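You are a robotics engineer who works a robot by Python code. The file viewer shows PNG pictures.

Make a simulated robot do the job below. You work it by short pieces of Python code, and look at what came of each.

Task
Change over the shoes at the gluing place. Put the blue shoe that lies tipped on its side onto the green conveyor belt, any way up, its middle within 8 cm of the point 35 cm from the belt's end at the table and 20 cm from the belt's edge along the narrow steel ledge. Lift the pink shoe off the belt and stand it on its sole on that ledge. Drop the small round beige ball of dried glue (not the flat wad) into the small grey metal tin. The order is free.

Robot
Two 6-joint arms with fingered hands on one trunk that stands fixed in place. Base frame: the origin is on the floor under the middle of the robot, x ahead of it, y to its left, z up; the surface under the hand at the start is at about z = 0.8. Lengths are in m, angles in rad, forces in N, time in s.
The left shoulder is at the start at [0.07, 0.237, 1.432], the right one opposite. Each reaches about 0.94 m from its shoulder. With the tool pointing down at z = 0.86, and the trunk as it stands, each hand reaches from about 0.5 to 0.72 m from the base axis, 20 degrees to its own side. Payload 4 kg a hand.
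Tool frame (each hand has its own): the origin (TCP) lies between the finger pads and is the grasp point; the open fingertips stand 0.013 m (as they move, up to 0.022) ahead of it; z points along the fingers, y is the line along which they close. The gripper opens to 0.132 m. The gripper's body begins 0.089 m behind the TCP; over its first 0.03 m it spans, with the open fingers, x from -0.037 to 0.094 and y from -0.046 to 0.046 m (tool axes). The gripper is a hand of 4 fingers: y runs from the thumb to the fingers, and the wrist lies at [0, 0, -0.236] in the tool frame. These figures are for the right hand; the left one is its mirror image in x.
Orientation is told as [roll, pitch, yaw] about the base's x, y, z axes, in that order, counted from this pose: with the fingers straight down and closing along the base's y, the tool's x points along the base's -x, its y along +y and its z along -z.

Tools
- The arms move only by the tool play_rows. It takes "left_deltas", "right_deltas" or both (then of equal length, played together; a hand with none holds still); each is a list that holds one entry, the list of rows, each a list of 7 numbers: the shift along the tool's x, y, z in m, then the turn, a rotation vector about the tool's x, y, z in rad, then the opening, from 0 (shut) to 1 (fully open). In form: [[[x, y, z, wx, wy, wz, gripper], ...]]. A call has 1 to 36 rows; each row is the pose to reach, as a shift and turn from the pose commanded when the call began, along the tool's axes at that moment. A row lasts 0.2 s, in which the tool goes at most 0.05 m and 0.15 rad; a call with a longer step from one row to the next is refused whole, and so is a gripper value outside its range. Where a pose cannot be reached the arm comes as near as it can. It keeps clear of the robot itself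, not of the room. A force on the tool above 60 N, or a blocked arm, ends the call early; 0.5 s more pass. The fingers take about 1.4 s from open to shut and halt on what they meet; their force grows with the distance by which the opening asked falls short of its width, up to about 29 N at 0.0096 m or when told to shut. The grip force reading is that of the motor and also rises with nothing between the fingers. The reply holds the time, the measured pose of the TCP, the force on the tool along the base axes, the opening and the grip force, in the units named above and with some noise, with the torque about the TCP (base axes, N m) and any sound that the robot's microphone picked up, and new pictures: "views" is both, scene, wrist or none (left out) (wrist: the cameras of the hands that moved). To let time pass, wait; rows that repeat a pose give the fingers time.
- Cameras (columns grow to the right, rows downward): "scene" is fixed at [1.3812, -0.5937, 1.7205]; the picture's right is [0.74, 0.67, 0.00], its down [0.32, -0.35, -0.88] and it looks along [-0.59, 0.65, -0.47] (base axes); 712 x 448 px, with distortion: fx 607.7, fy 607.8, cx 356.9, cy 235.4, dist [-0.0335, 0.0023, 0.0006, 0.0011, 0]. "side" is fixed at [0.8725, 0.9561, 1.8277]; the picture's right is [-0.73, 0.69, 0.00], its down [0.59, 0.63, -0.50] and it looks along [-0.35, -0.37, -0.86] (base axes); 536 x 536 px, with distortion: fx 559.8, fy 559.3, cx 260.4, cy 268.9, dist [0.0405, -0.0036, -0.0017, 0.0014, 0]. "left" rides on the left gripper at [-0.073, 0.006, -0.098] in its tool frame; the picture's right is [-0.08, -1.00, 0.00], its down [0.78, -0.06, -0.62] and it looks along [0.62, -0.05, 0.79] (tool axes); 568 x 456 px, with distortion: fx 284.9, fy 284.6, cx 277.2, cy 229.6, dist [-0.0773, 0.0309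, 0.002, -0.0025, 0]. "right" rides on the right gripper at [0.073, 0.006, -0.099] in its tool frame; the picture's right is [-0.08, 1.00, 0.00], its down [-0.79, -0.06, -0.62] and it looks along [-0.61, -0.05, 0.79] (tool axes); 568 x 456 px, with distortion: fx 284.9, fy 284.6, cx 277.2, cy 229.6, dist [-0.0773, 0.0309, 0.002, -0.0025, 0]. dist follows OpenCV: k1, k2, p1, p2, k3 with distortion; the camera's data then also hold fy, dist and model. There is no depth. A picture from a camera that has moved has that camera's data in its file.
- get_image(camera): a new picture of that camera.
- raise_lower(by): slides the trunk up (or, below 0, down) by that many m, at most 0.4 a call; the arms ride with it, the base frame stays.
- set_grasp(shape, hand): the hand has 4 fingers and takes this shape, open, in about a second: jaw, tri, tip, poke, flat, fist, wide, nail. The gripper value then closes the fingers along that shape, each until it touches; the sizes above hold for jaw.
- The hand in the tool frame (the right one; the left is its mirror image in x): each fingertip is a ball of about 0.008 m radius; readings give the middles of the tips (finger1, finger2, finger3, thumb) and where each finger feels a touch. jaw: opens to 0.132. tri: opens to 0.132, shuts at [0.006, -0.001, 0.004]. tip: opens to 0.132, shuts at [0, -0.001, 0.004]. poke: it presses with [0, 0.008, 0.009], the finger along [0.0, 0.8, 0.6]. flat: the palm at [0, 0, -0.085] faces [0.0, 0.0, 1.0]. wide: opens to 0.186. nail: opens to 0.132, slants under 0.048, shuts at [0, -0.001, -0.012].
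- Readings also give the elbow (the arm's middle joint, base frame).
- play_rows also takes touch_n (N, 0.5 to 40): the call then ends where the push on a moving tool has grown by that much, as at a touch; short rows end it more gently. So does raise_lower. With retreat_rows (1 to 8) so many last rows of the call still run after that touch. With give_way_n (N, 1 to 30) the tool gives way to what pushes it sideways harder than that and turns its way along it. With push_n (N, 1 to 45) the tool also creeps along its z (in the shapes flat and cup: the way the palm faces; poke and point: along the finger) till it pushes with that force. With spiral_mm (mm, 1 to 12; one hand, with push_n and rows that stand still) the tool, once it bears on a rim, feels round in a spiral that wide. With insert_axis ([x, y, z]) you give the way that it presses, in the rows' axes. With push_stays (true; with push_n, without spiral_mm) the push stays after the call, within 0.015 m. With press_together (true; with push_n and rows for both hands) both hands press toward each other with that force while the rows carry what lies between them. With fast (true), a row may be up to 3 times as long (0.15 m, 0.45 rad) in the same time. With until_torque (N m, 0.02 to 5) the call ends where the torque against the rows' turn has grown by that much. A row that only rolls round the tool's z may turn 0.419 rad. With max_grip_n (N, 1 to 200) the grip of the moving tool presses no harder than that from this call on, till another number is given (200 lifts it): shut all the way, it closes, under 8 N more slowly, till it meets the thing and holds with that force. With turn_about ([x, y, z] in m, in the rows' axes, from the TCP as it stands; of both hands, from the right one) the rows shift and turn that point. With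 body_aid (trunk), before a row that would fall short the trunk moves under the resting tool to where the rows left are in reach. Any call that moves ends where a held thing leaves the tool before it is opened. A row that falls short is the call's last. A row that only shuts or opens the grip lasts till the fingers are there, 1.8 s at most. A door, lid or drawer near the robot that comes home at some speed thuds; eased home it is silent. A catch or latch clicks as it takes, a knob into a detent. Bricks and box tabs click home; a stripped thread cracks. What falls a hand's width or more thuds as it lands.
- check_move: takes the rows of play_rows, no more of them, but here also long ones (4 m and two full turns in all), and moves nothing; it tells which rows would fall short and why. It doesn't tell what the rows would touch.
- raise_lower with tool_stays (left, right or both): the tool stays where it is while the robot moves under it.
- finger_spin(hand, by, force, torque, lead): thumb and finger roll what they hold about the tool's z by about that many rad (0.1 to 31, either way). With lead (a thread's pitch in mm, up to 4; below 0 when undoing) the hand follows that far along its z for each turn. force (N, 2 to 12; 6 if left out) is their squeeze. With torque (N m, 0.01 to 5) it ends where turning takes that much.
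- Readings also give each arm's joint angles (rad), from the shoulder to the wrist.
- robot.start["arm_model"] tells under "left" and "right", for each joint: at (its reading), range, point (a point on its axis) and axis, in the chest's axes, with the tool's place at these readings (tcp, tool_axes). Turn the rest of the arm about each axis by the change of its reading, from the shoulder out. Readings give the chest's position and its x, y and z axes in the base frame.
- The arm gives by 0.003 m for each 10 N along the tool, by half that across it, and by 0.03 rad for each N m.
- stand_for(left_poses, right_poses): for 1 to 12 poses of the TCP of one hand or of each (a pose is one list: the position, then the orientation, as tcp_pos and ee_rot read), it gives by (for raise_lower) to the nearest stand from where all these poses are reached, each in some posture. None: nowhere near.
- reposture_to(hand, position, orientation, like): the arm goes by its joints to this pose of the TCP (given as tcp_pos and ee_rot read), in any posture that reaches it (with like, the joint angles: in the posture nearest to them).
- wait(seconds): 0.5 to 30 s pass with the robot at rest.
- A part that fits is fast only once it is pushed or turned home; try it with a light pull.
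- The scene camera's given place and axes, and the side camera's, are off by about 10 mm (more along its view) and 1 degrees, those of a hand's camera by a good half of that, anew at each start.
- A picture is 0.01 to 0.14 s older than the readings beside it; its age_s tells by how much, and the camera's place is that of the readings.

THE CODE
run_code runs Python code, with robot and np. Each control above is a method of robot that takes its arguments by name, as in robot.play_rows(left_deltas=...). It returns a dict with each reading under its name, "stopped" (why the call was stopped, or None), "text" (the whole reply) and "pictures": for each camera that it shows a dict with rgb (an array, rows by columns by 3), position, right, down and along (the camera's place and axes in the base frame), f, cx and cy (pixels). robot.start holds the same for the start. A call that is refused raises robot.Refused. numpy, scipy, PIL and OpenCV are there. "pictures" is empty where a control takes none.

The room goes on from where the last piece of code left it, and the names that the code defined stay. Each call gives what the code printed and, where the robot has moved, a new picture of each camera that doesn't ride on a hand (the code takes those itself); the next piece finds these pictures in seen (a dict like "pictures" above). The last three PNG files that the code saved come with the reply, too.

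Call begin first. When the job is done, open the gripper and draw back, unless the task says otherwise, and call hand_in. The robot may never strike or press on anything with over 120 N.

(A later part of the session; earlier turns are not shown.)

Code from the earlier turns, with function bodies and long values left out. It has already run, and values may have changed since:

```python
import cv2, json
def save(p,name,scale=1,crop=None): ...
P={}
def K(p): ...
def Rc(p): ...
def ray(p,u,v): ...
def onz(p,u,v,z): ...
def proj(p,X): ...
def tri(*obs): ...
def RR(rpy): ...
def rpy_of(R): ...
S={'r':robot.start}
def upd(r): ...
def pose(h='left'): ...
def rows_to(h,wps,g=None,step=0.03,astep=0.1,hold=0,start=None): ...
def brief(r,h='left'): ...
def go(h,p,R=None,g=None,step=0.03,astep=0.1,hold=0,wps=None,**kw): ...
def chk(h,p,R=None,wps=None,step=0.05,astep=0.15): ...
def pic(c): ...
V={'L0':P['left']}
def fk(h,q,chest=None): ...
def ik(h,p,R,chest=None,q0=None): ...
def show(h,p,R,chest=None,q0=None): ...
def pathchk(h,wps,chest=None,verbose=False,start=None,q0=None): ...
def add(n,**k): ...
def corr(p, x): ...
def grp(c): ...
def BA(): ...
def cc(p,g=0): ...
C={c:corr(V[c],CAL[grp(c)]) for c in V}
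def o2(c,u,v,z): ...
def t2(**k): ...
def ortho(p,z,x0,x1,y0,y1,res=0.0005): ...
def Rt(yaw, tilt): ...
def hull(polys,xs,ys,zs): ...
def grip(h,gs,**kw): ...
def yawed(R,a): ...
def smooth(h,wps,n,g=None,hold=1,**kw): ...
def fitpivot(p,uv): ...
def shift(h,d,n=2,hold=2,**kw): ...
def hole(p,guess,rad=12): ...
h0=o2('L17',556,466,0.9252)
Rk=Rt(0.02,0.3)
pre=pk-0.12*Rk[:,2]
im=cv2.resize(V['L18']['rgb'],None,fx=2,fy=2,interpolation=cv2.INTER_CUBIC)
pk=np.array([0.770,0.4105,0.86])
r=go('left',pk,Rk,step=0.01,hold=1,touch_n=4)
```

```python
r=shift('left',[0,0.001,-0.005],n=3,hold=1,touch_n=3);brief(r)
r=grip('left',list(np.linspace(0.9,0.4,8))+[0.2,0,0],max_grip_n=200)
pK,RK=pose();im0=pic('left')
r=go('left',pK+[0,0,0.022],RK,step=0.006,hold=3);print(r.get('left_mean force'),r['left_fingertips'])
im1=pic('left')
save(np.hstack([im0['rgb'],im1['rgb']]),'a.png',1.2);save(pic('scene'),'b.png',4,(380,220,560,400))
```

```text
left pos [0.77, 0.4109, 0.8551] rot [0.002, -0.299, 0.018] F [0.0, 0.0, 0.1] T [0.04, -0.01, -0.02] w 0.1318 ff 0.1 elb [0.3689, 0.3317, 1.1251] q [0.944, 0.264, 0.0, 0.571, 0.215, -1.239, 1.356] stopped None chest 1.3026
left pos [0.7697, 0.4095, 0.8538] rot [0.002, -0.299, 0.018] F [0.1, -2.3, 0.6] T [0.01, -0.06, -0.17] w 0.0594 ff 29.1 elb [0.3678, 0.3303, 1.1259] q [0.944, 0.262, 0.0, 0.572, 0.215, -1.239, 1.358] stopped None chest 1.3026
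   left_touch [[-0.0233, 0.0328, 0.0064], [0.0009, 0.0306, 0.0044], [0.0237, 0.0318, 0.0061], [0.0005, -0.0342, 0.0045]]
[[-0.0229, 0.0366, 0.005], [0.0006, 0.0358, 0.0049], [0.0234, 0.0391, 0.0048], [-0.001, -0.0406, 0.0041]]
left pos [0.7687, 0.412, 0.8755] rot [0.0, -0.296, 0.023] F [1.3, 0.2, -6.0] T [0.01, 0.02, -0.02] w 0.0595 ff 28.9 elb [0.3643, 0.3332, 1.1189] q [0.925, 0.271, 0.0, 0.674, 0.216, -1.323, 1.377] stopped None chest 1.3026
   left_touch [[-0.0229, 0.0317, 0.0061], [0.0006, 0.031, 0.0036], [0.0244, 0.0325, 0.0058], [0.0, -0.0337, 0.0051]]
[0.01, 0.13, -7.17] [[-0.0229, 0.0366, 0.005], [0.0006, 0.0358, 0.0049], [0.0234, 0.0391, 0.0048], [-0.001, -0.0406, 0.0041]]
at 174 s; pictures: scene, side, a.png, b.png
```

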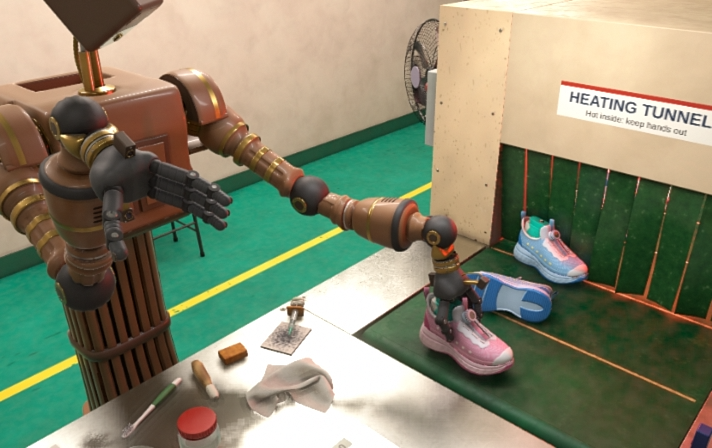

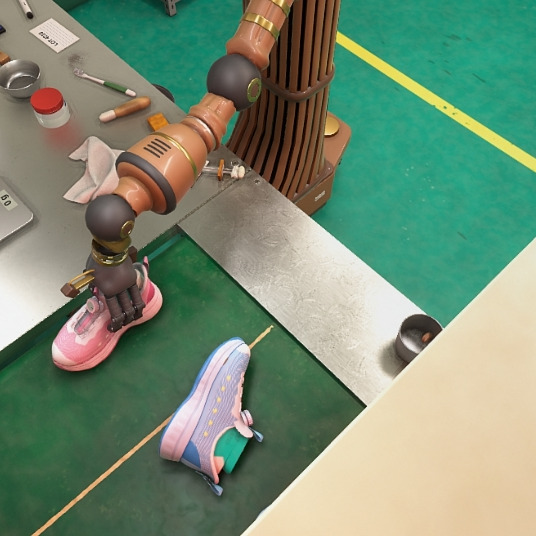

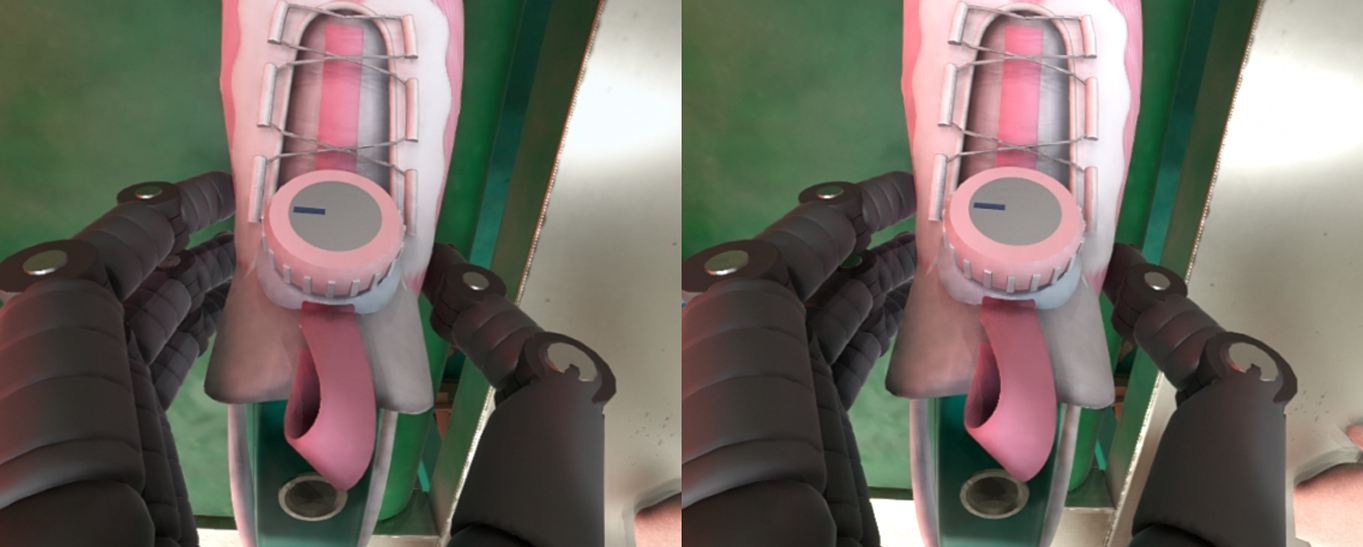

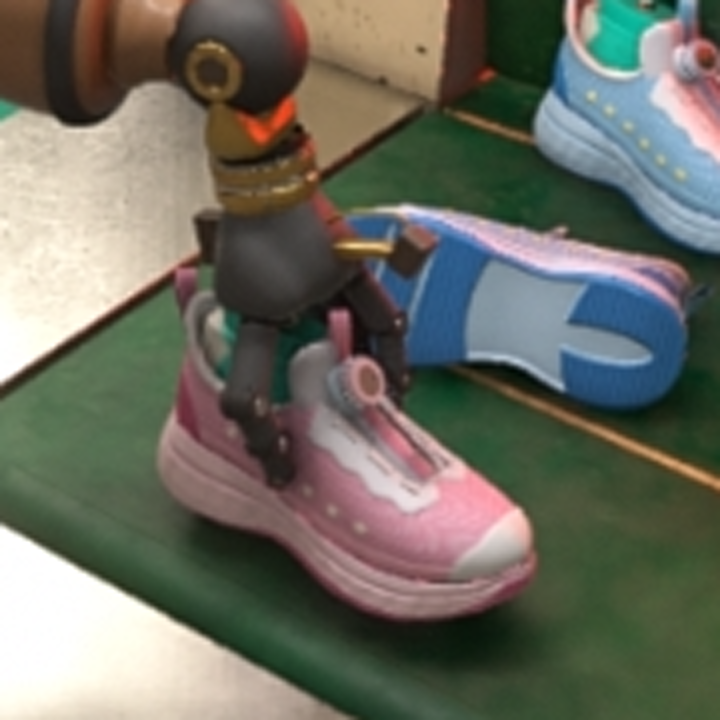

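```python
Rl=yawed(RK,-1.59)
r=smooth('left',[([0.765,0.412,0.905],RK),([0.58,0.44,0.91],RK)],16,hold=0)
assert r['stopped'] is None and r['left_grip_width']>0.05
r=smooth('left',[([0.49,0.50,0.91],yawed(RK,-0.8)),([0.417,0.55,0.90],Rl)],26,hold=2)
im2=pic('left')
save(np.hstack([im1['rgb'],im2['rgb']]),'a.png',1.2);save(pic('scene'),'b.png',4,(290,160,490,340))
```

```text
left pos [0.5802, 0.4411, 0.9113] rot [0.002, -0.298, 0.015] F [0.3, -0.4, -7.4] T [0.01, 0.04, 0.01] w 0.059 ff 29.3 elb [0.1847, 0.4407, 1.0325] q [0.293, 0.618, 0.0, 1.691, 0.614, -1.665, 1.655] stopped None chest 1.3021
   left_touch [[-0.0228, 0.0319, 0.0056], [0.0013, 0.0312, 0.0042], [0.0242, 0.033, 0.0057], [0.0001, -0.0336, 0.0041]]
left pos [0.4169, 0.548, 0.8996] rot [0.004, -0.298, -1.572] F [0.1, -0.5, -8.0] T [0.02, 0.0, 0.0] w 0.059 ff 28.9 elb [0.0854, 0.582, 1.2042] q [-0.201, 1.307, 0.0, 1.557, 1.614, -1.374, -0.075] stopped None chest 1.3021
   left_touch [[-0.0233, 0.0323, 0.0049], [0.0003, 0.0308, 0.0033], [0.0241, 0.0325, 0.0063], [-0.0002, -0.0339, 0.0039]]
at 183 s; pictures: scene, side, a.png, b.png
```

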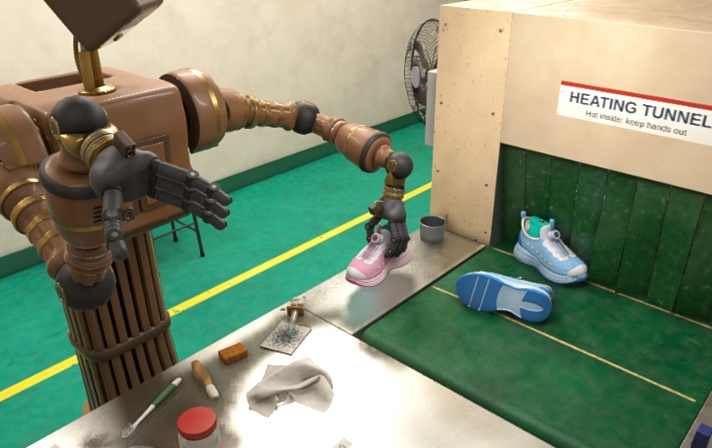

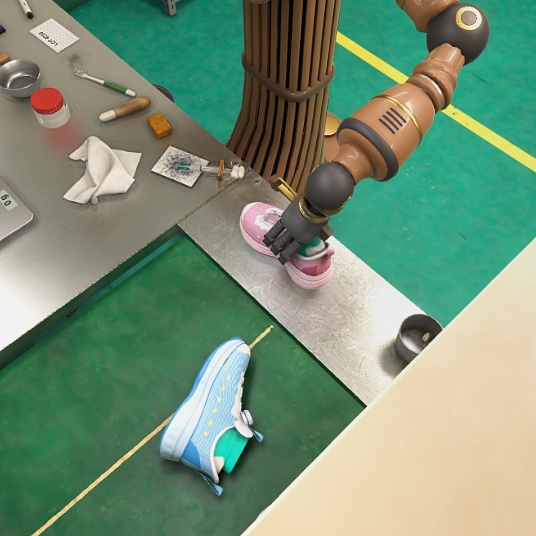

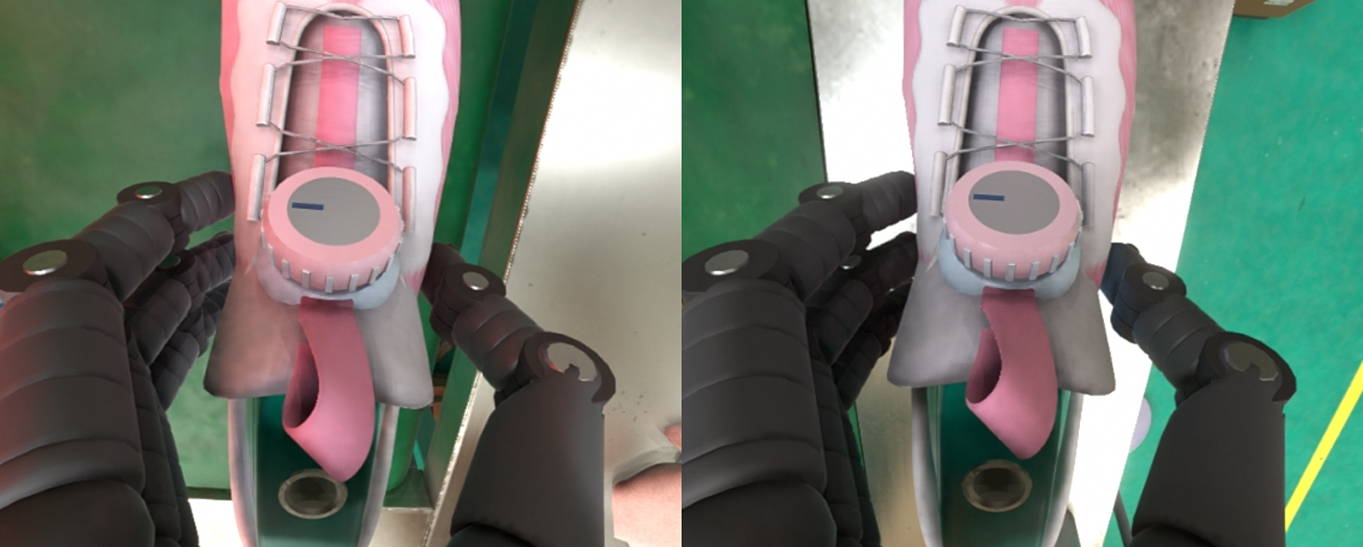

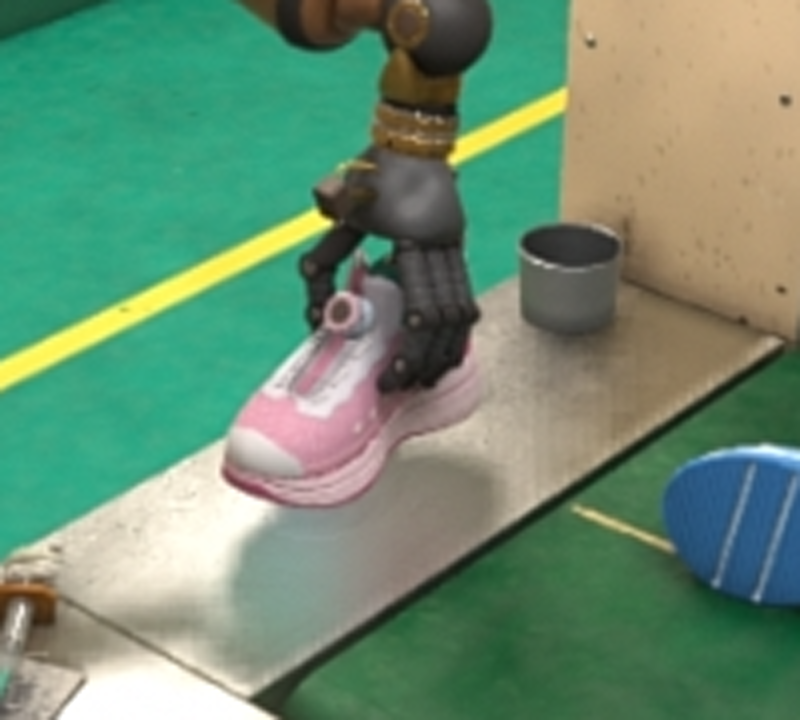

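```python
r=go('left',[0.417,0.548,0.872],Rl,step=0.007,hold=1,touch_n=5)
for i in range(10):
    r=shift('left',[0,0,-0.0025],n=2,hold=3)
    F=r.get('left_mean force',r['left_ft_force']);print(r['left_tcp_pos'],F,r['left_ft_torque'])
    if F[2]>-1.0: break
save(pic('scene'),'b.png',4,(290,160,490,340))
```

```text
left pos [0.4177, 0.5481, 0.8717] rot [0.004, -0.298, -1.57] F [0.3, -0.6, -7.3] T [0.06, -0.01, -0.02] w 0.059 ff 29.2 elb [0.0822, 0.5698, 1.1661] q [-0.143, 1.19, 0.0, 1.511, 1.501, -1.424, -0.103] stopped None chest 1.3021
   left_touch [[-0.0224, 0.0314, 0.0064], [0.0006, 0.0312, 0.0035], [0.024, 0.0335, 0.0061], [0.0006, -0.0339, 0.0035]]
[0.4171, 0.549, 0.8695] [0.2, -0.08, -7.03] [0.06, 0.03, 0.03]
[0.4156, 0.5479, 0.8672] [-0.18, -0.02, -7.38] [0.06, 0.0, -0.02]
[0.4154, 0.5493, 0.865] [0.28, 0.64, -5.88] [-0.02, 0.04, -0.02]
[0.4179, 0.5494, 0.8629] [-0.92, 3.78, -0.53] [-0.09, 0.01, -0.04]
at 190 s; pictures: scene, side, b.png
```

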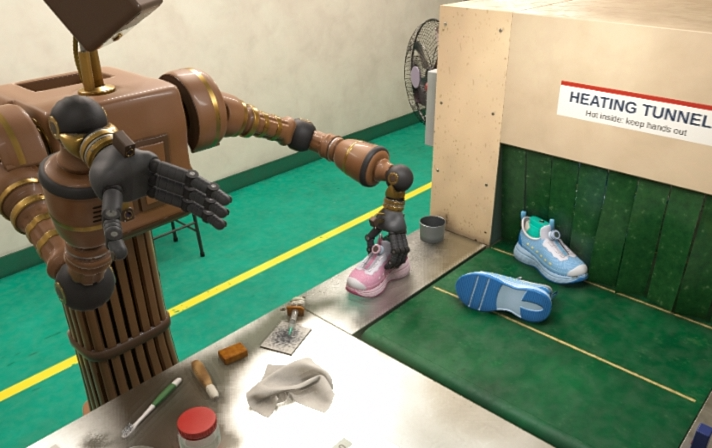

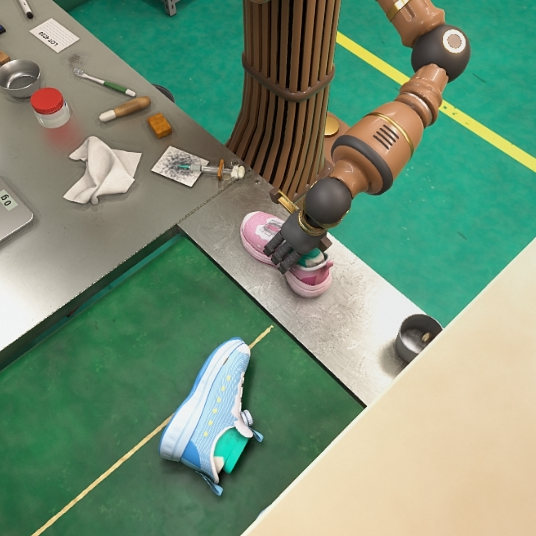

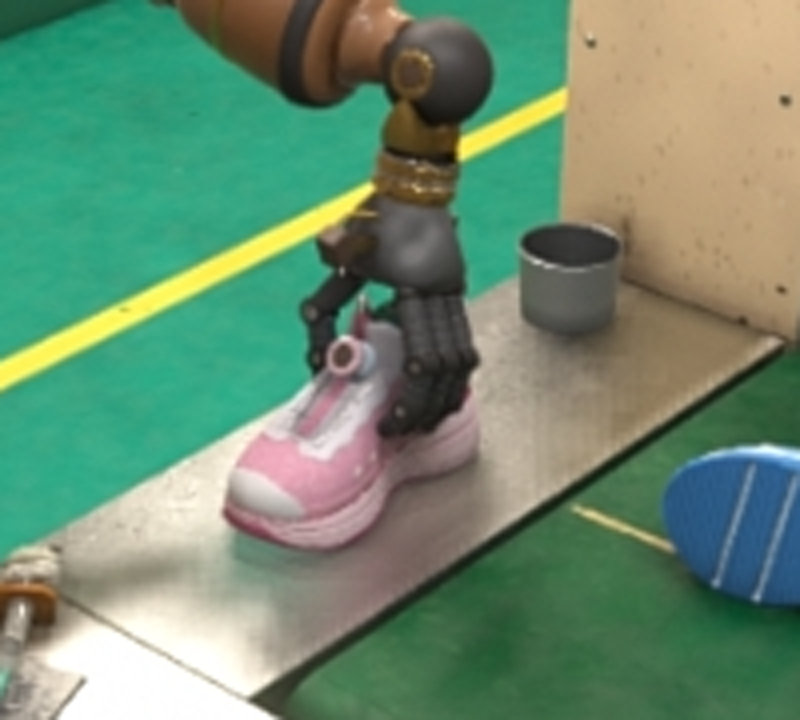

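```python
r=grip('left',list(np.linspace(0.42,1.0,9)))
r=upd(robot.raise_lower(by=0.125));brief(r)
w=[([0.46,0.55,1.05],Rt(-1.2,0.3)),([0.58,0.55,1.10],Rt(0,0.5))]
pathchk('left',w)
r=smooth('left',w,22,hold=2)
r=upd(robot.wait(seconds=4))
C['Lf']=cc(pic('left'));C['sdf']=cc(pic('side'),2);C['scf']=cc(pic('scene'),1)
save(C['Lf'],'a.png',2);save(C['scf'],'b.png',2)
save(ortho(C['Lf'],0.835,0.26,0.95,0.28,0.9,res=0.0007),'c.png')
```

```text
left pos [0.416, 0.5496, 0.8656] rot [0.004, -0.3, -1.571] F [0.2, -0.7, -0.1] T [0.03, -0.01, 0.0] w 0.132 ff 0.0 elb [0.0813, 0.5661, 1.1544] q [-0.129, 1.164, 0.0, 1.492, 1.477, -1.436, -0.117] stopped None chest 1.3024
[[-0.0232, 0.0737, 0.0051], [0.0001, 0.0737, 0.005], [0.0236, 0.0738, 0.0058], [0.0004, -0.0759, 0.0042]]
left pos [0.4163, 0.5491, 0.9905] rot [0.004, -0.3, -1.571] F [-0.3, 1.0, 0.3] T [-0.03, -0.01, -0.02] w 0.132 ff 0.0 elb [0.0831, 0.5656, 1.2828] q [-0.126, 1.159, 0.0, 1.489, 1.471, -1.44, -0.119] stopped None chest 1.4275
  [0.46 0.55 1.05] q [-0.04  1.23  0.    1.53  1.51 -1.42  0.31] worst 0.0000 minmargin 0.57 elbow [0.095 0.574 1.305] wrist [0.435 0.615 1.276]
  [0.58 0.55 1.1 ] q [ 0.15  1.05  0.    1.65  1.03 -1.27  1.65] worst 0.0000 minmargin 0.57 elbow [0.127 0.548 1.257] wrist [0.467 0.55  1.307]
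left pos [0.5808, 0.5505, 1.0995] rot [-0.005, -0.497, 0.001] F [0.1, -0.7, -0.1] T [-0.01, 0.02, 0.01] w 0.132 ff 0.0 elb [0.1282, 0.547, 1.2596] q [0.152, 1.054, 0.0, 1.653, 1.033, -1.267, 1.644] stopped None chest 1.4275
at 206 s; pictures: scene, side, a.png, b.png, c.png
```

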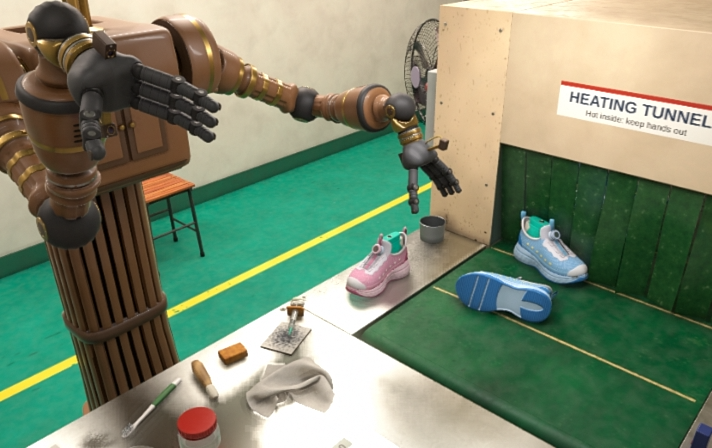

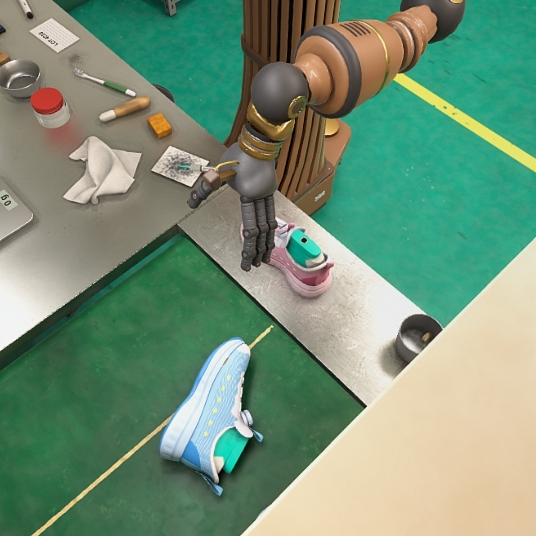

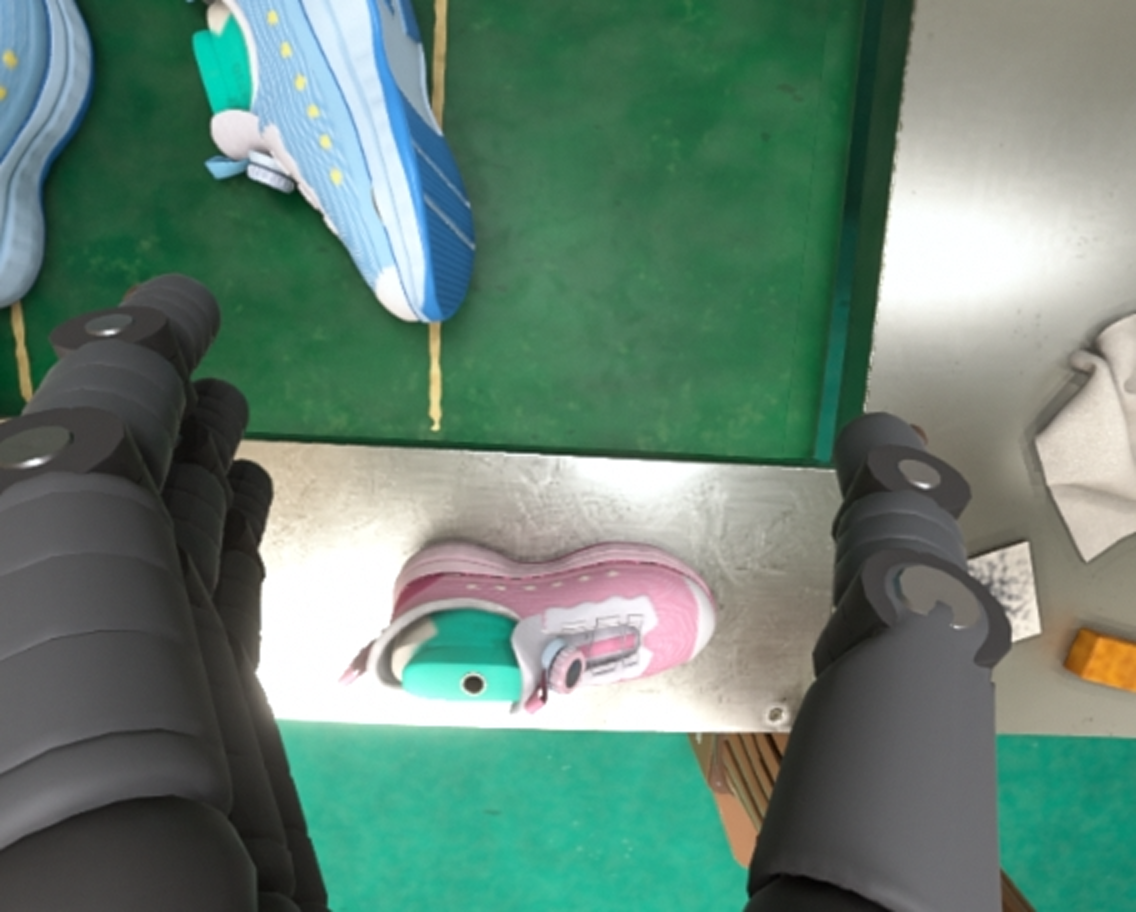

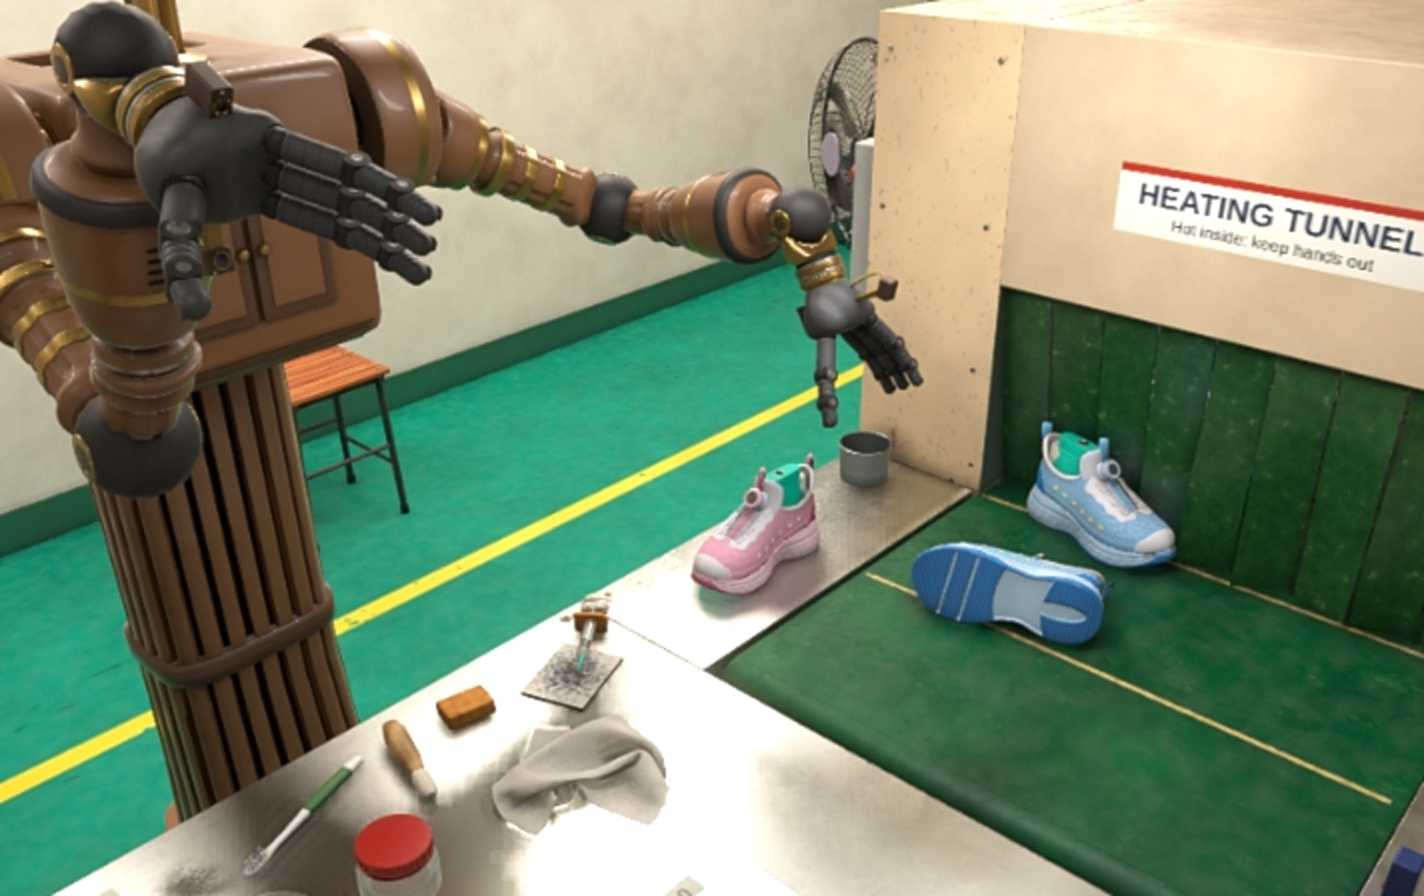

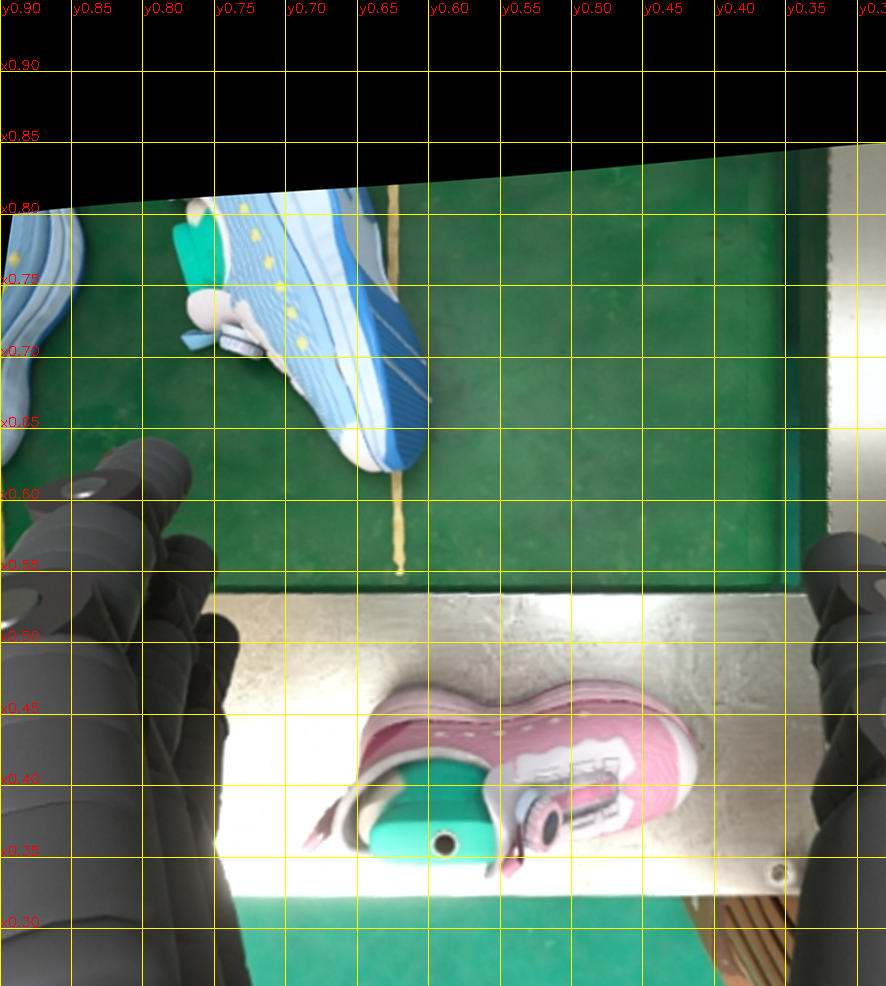

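```python
w=[([0.62,0.36,1.2],Rt(0,0.75))]
pathchk('left',w)
r=smooth('left',w,12,hold=2)
r=upd(robot.wait(seconds=3))
s=cc(pic('side'),2)
save(np.hstack([P['side']['rgb'],s['rgb']]),'a.png',1.3)
save(ortho(s,0.835,0.26,0.95,0.28,0.9,res=0.0008),'b.png')
```

```text
[0.62 0.36 1.2 ] q [ 0.35  0.59  0.    2.07  0.54 -1.6   1.84] worst 0.0000 minmargin 0.41 elbow [0.202 0.435 1.158] wrist [0.459 0.36  1.373]
left pos [0.6207, 0.3589, 1.1985] rot [0.001, -0.749, 0.001] F [0.3, -0.3, -0.3] T [0.02, 0.04, -0.02] w 0.132 ff 0.1 elb [0.2044, 0.4321, 1.1576] q [0.353, 0.579, 0.0, 2.072, 0.527, -1.604, 1.838] stopped None chest 1.4275
at 213 s; pictures: scene, side, a.png, b.png
```

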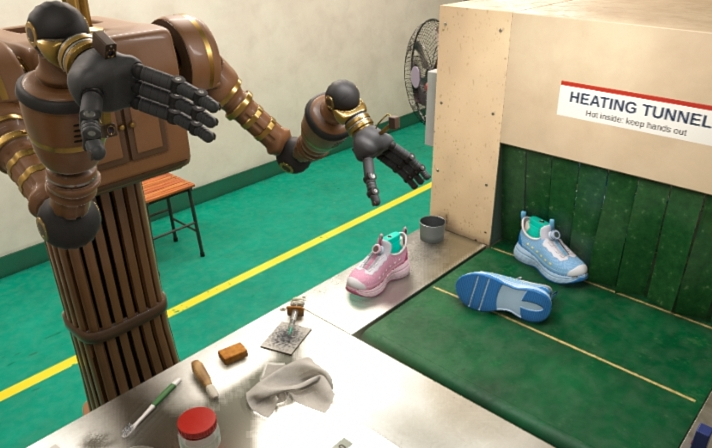

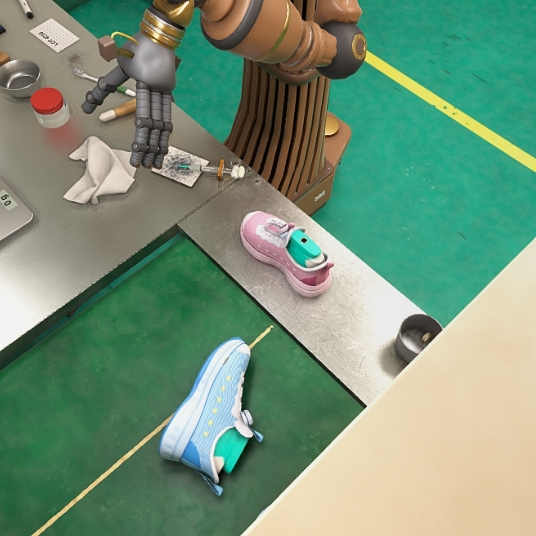

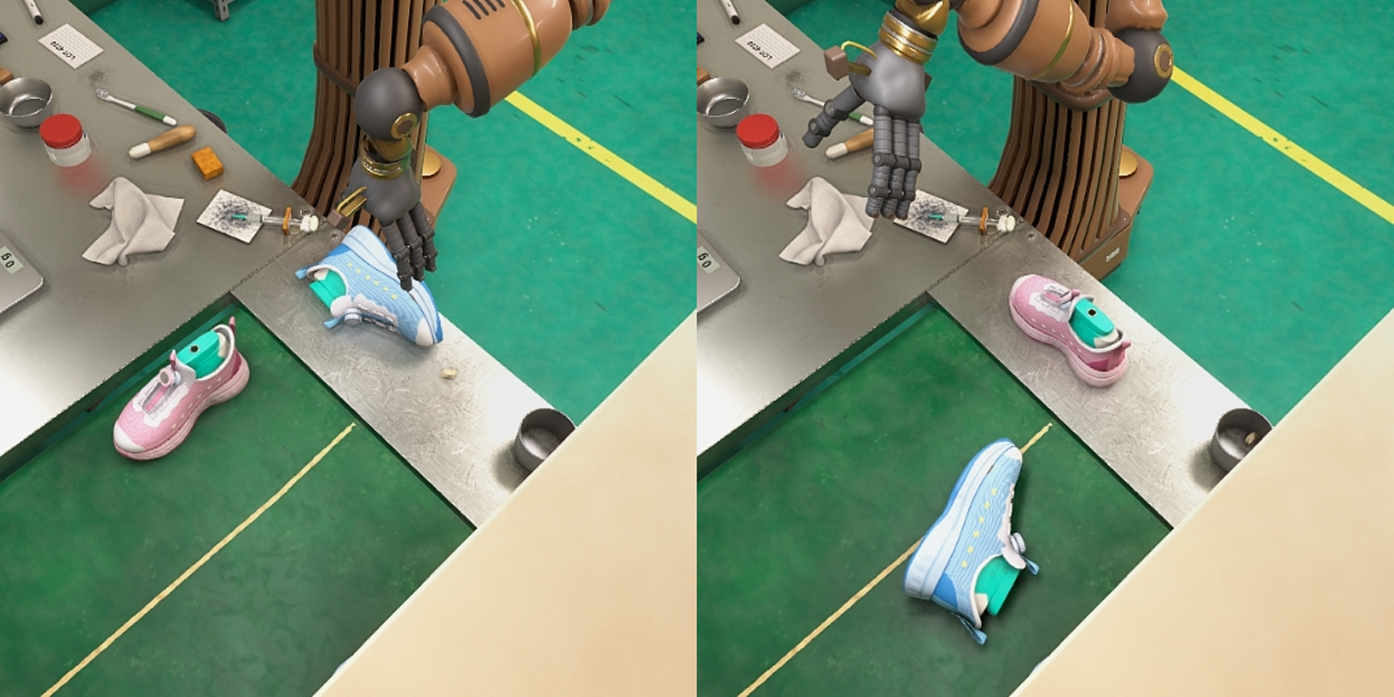

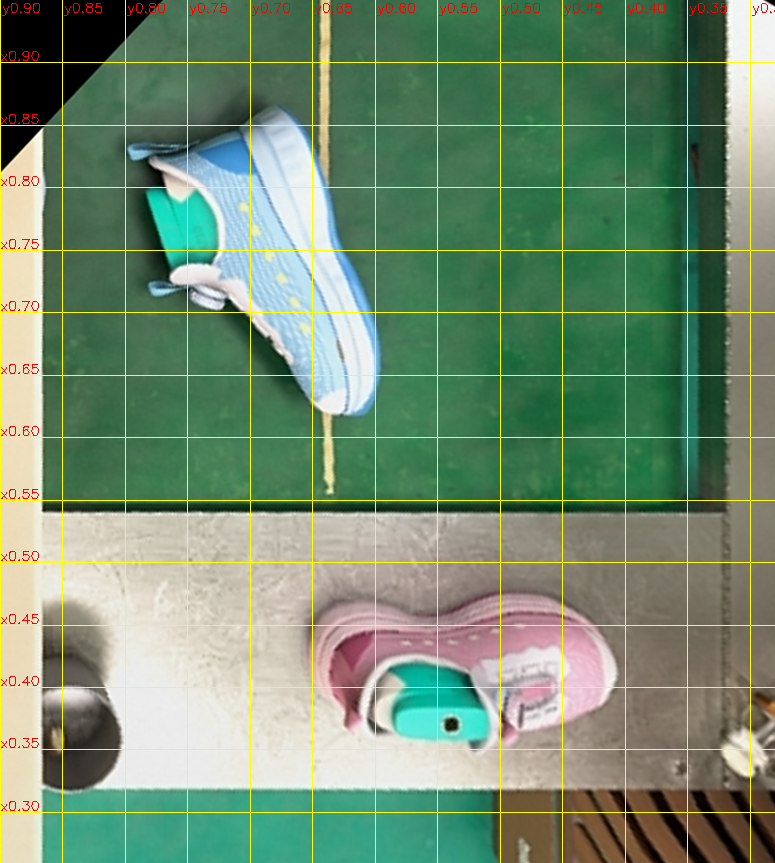

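Request:
hand_in()

```text
Handed in.
```

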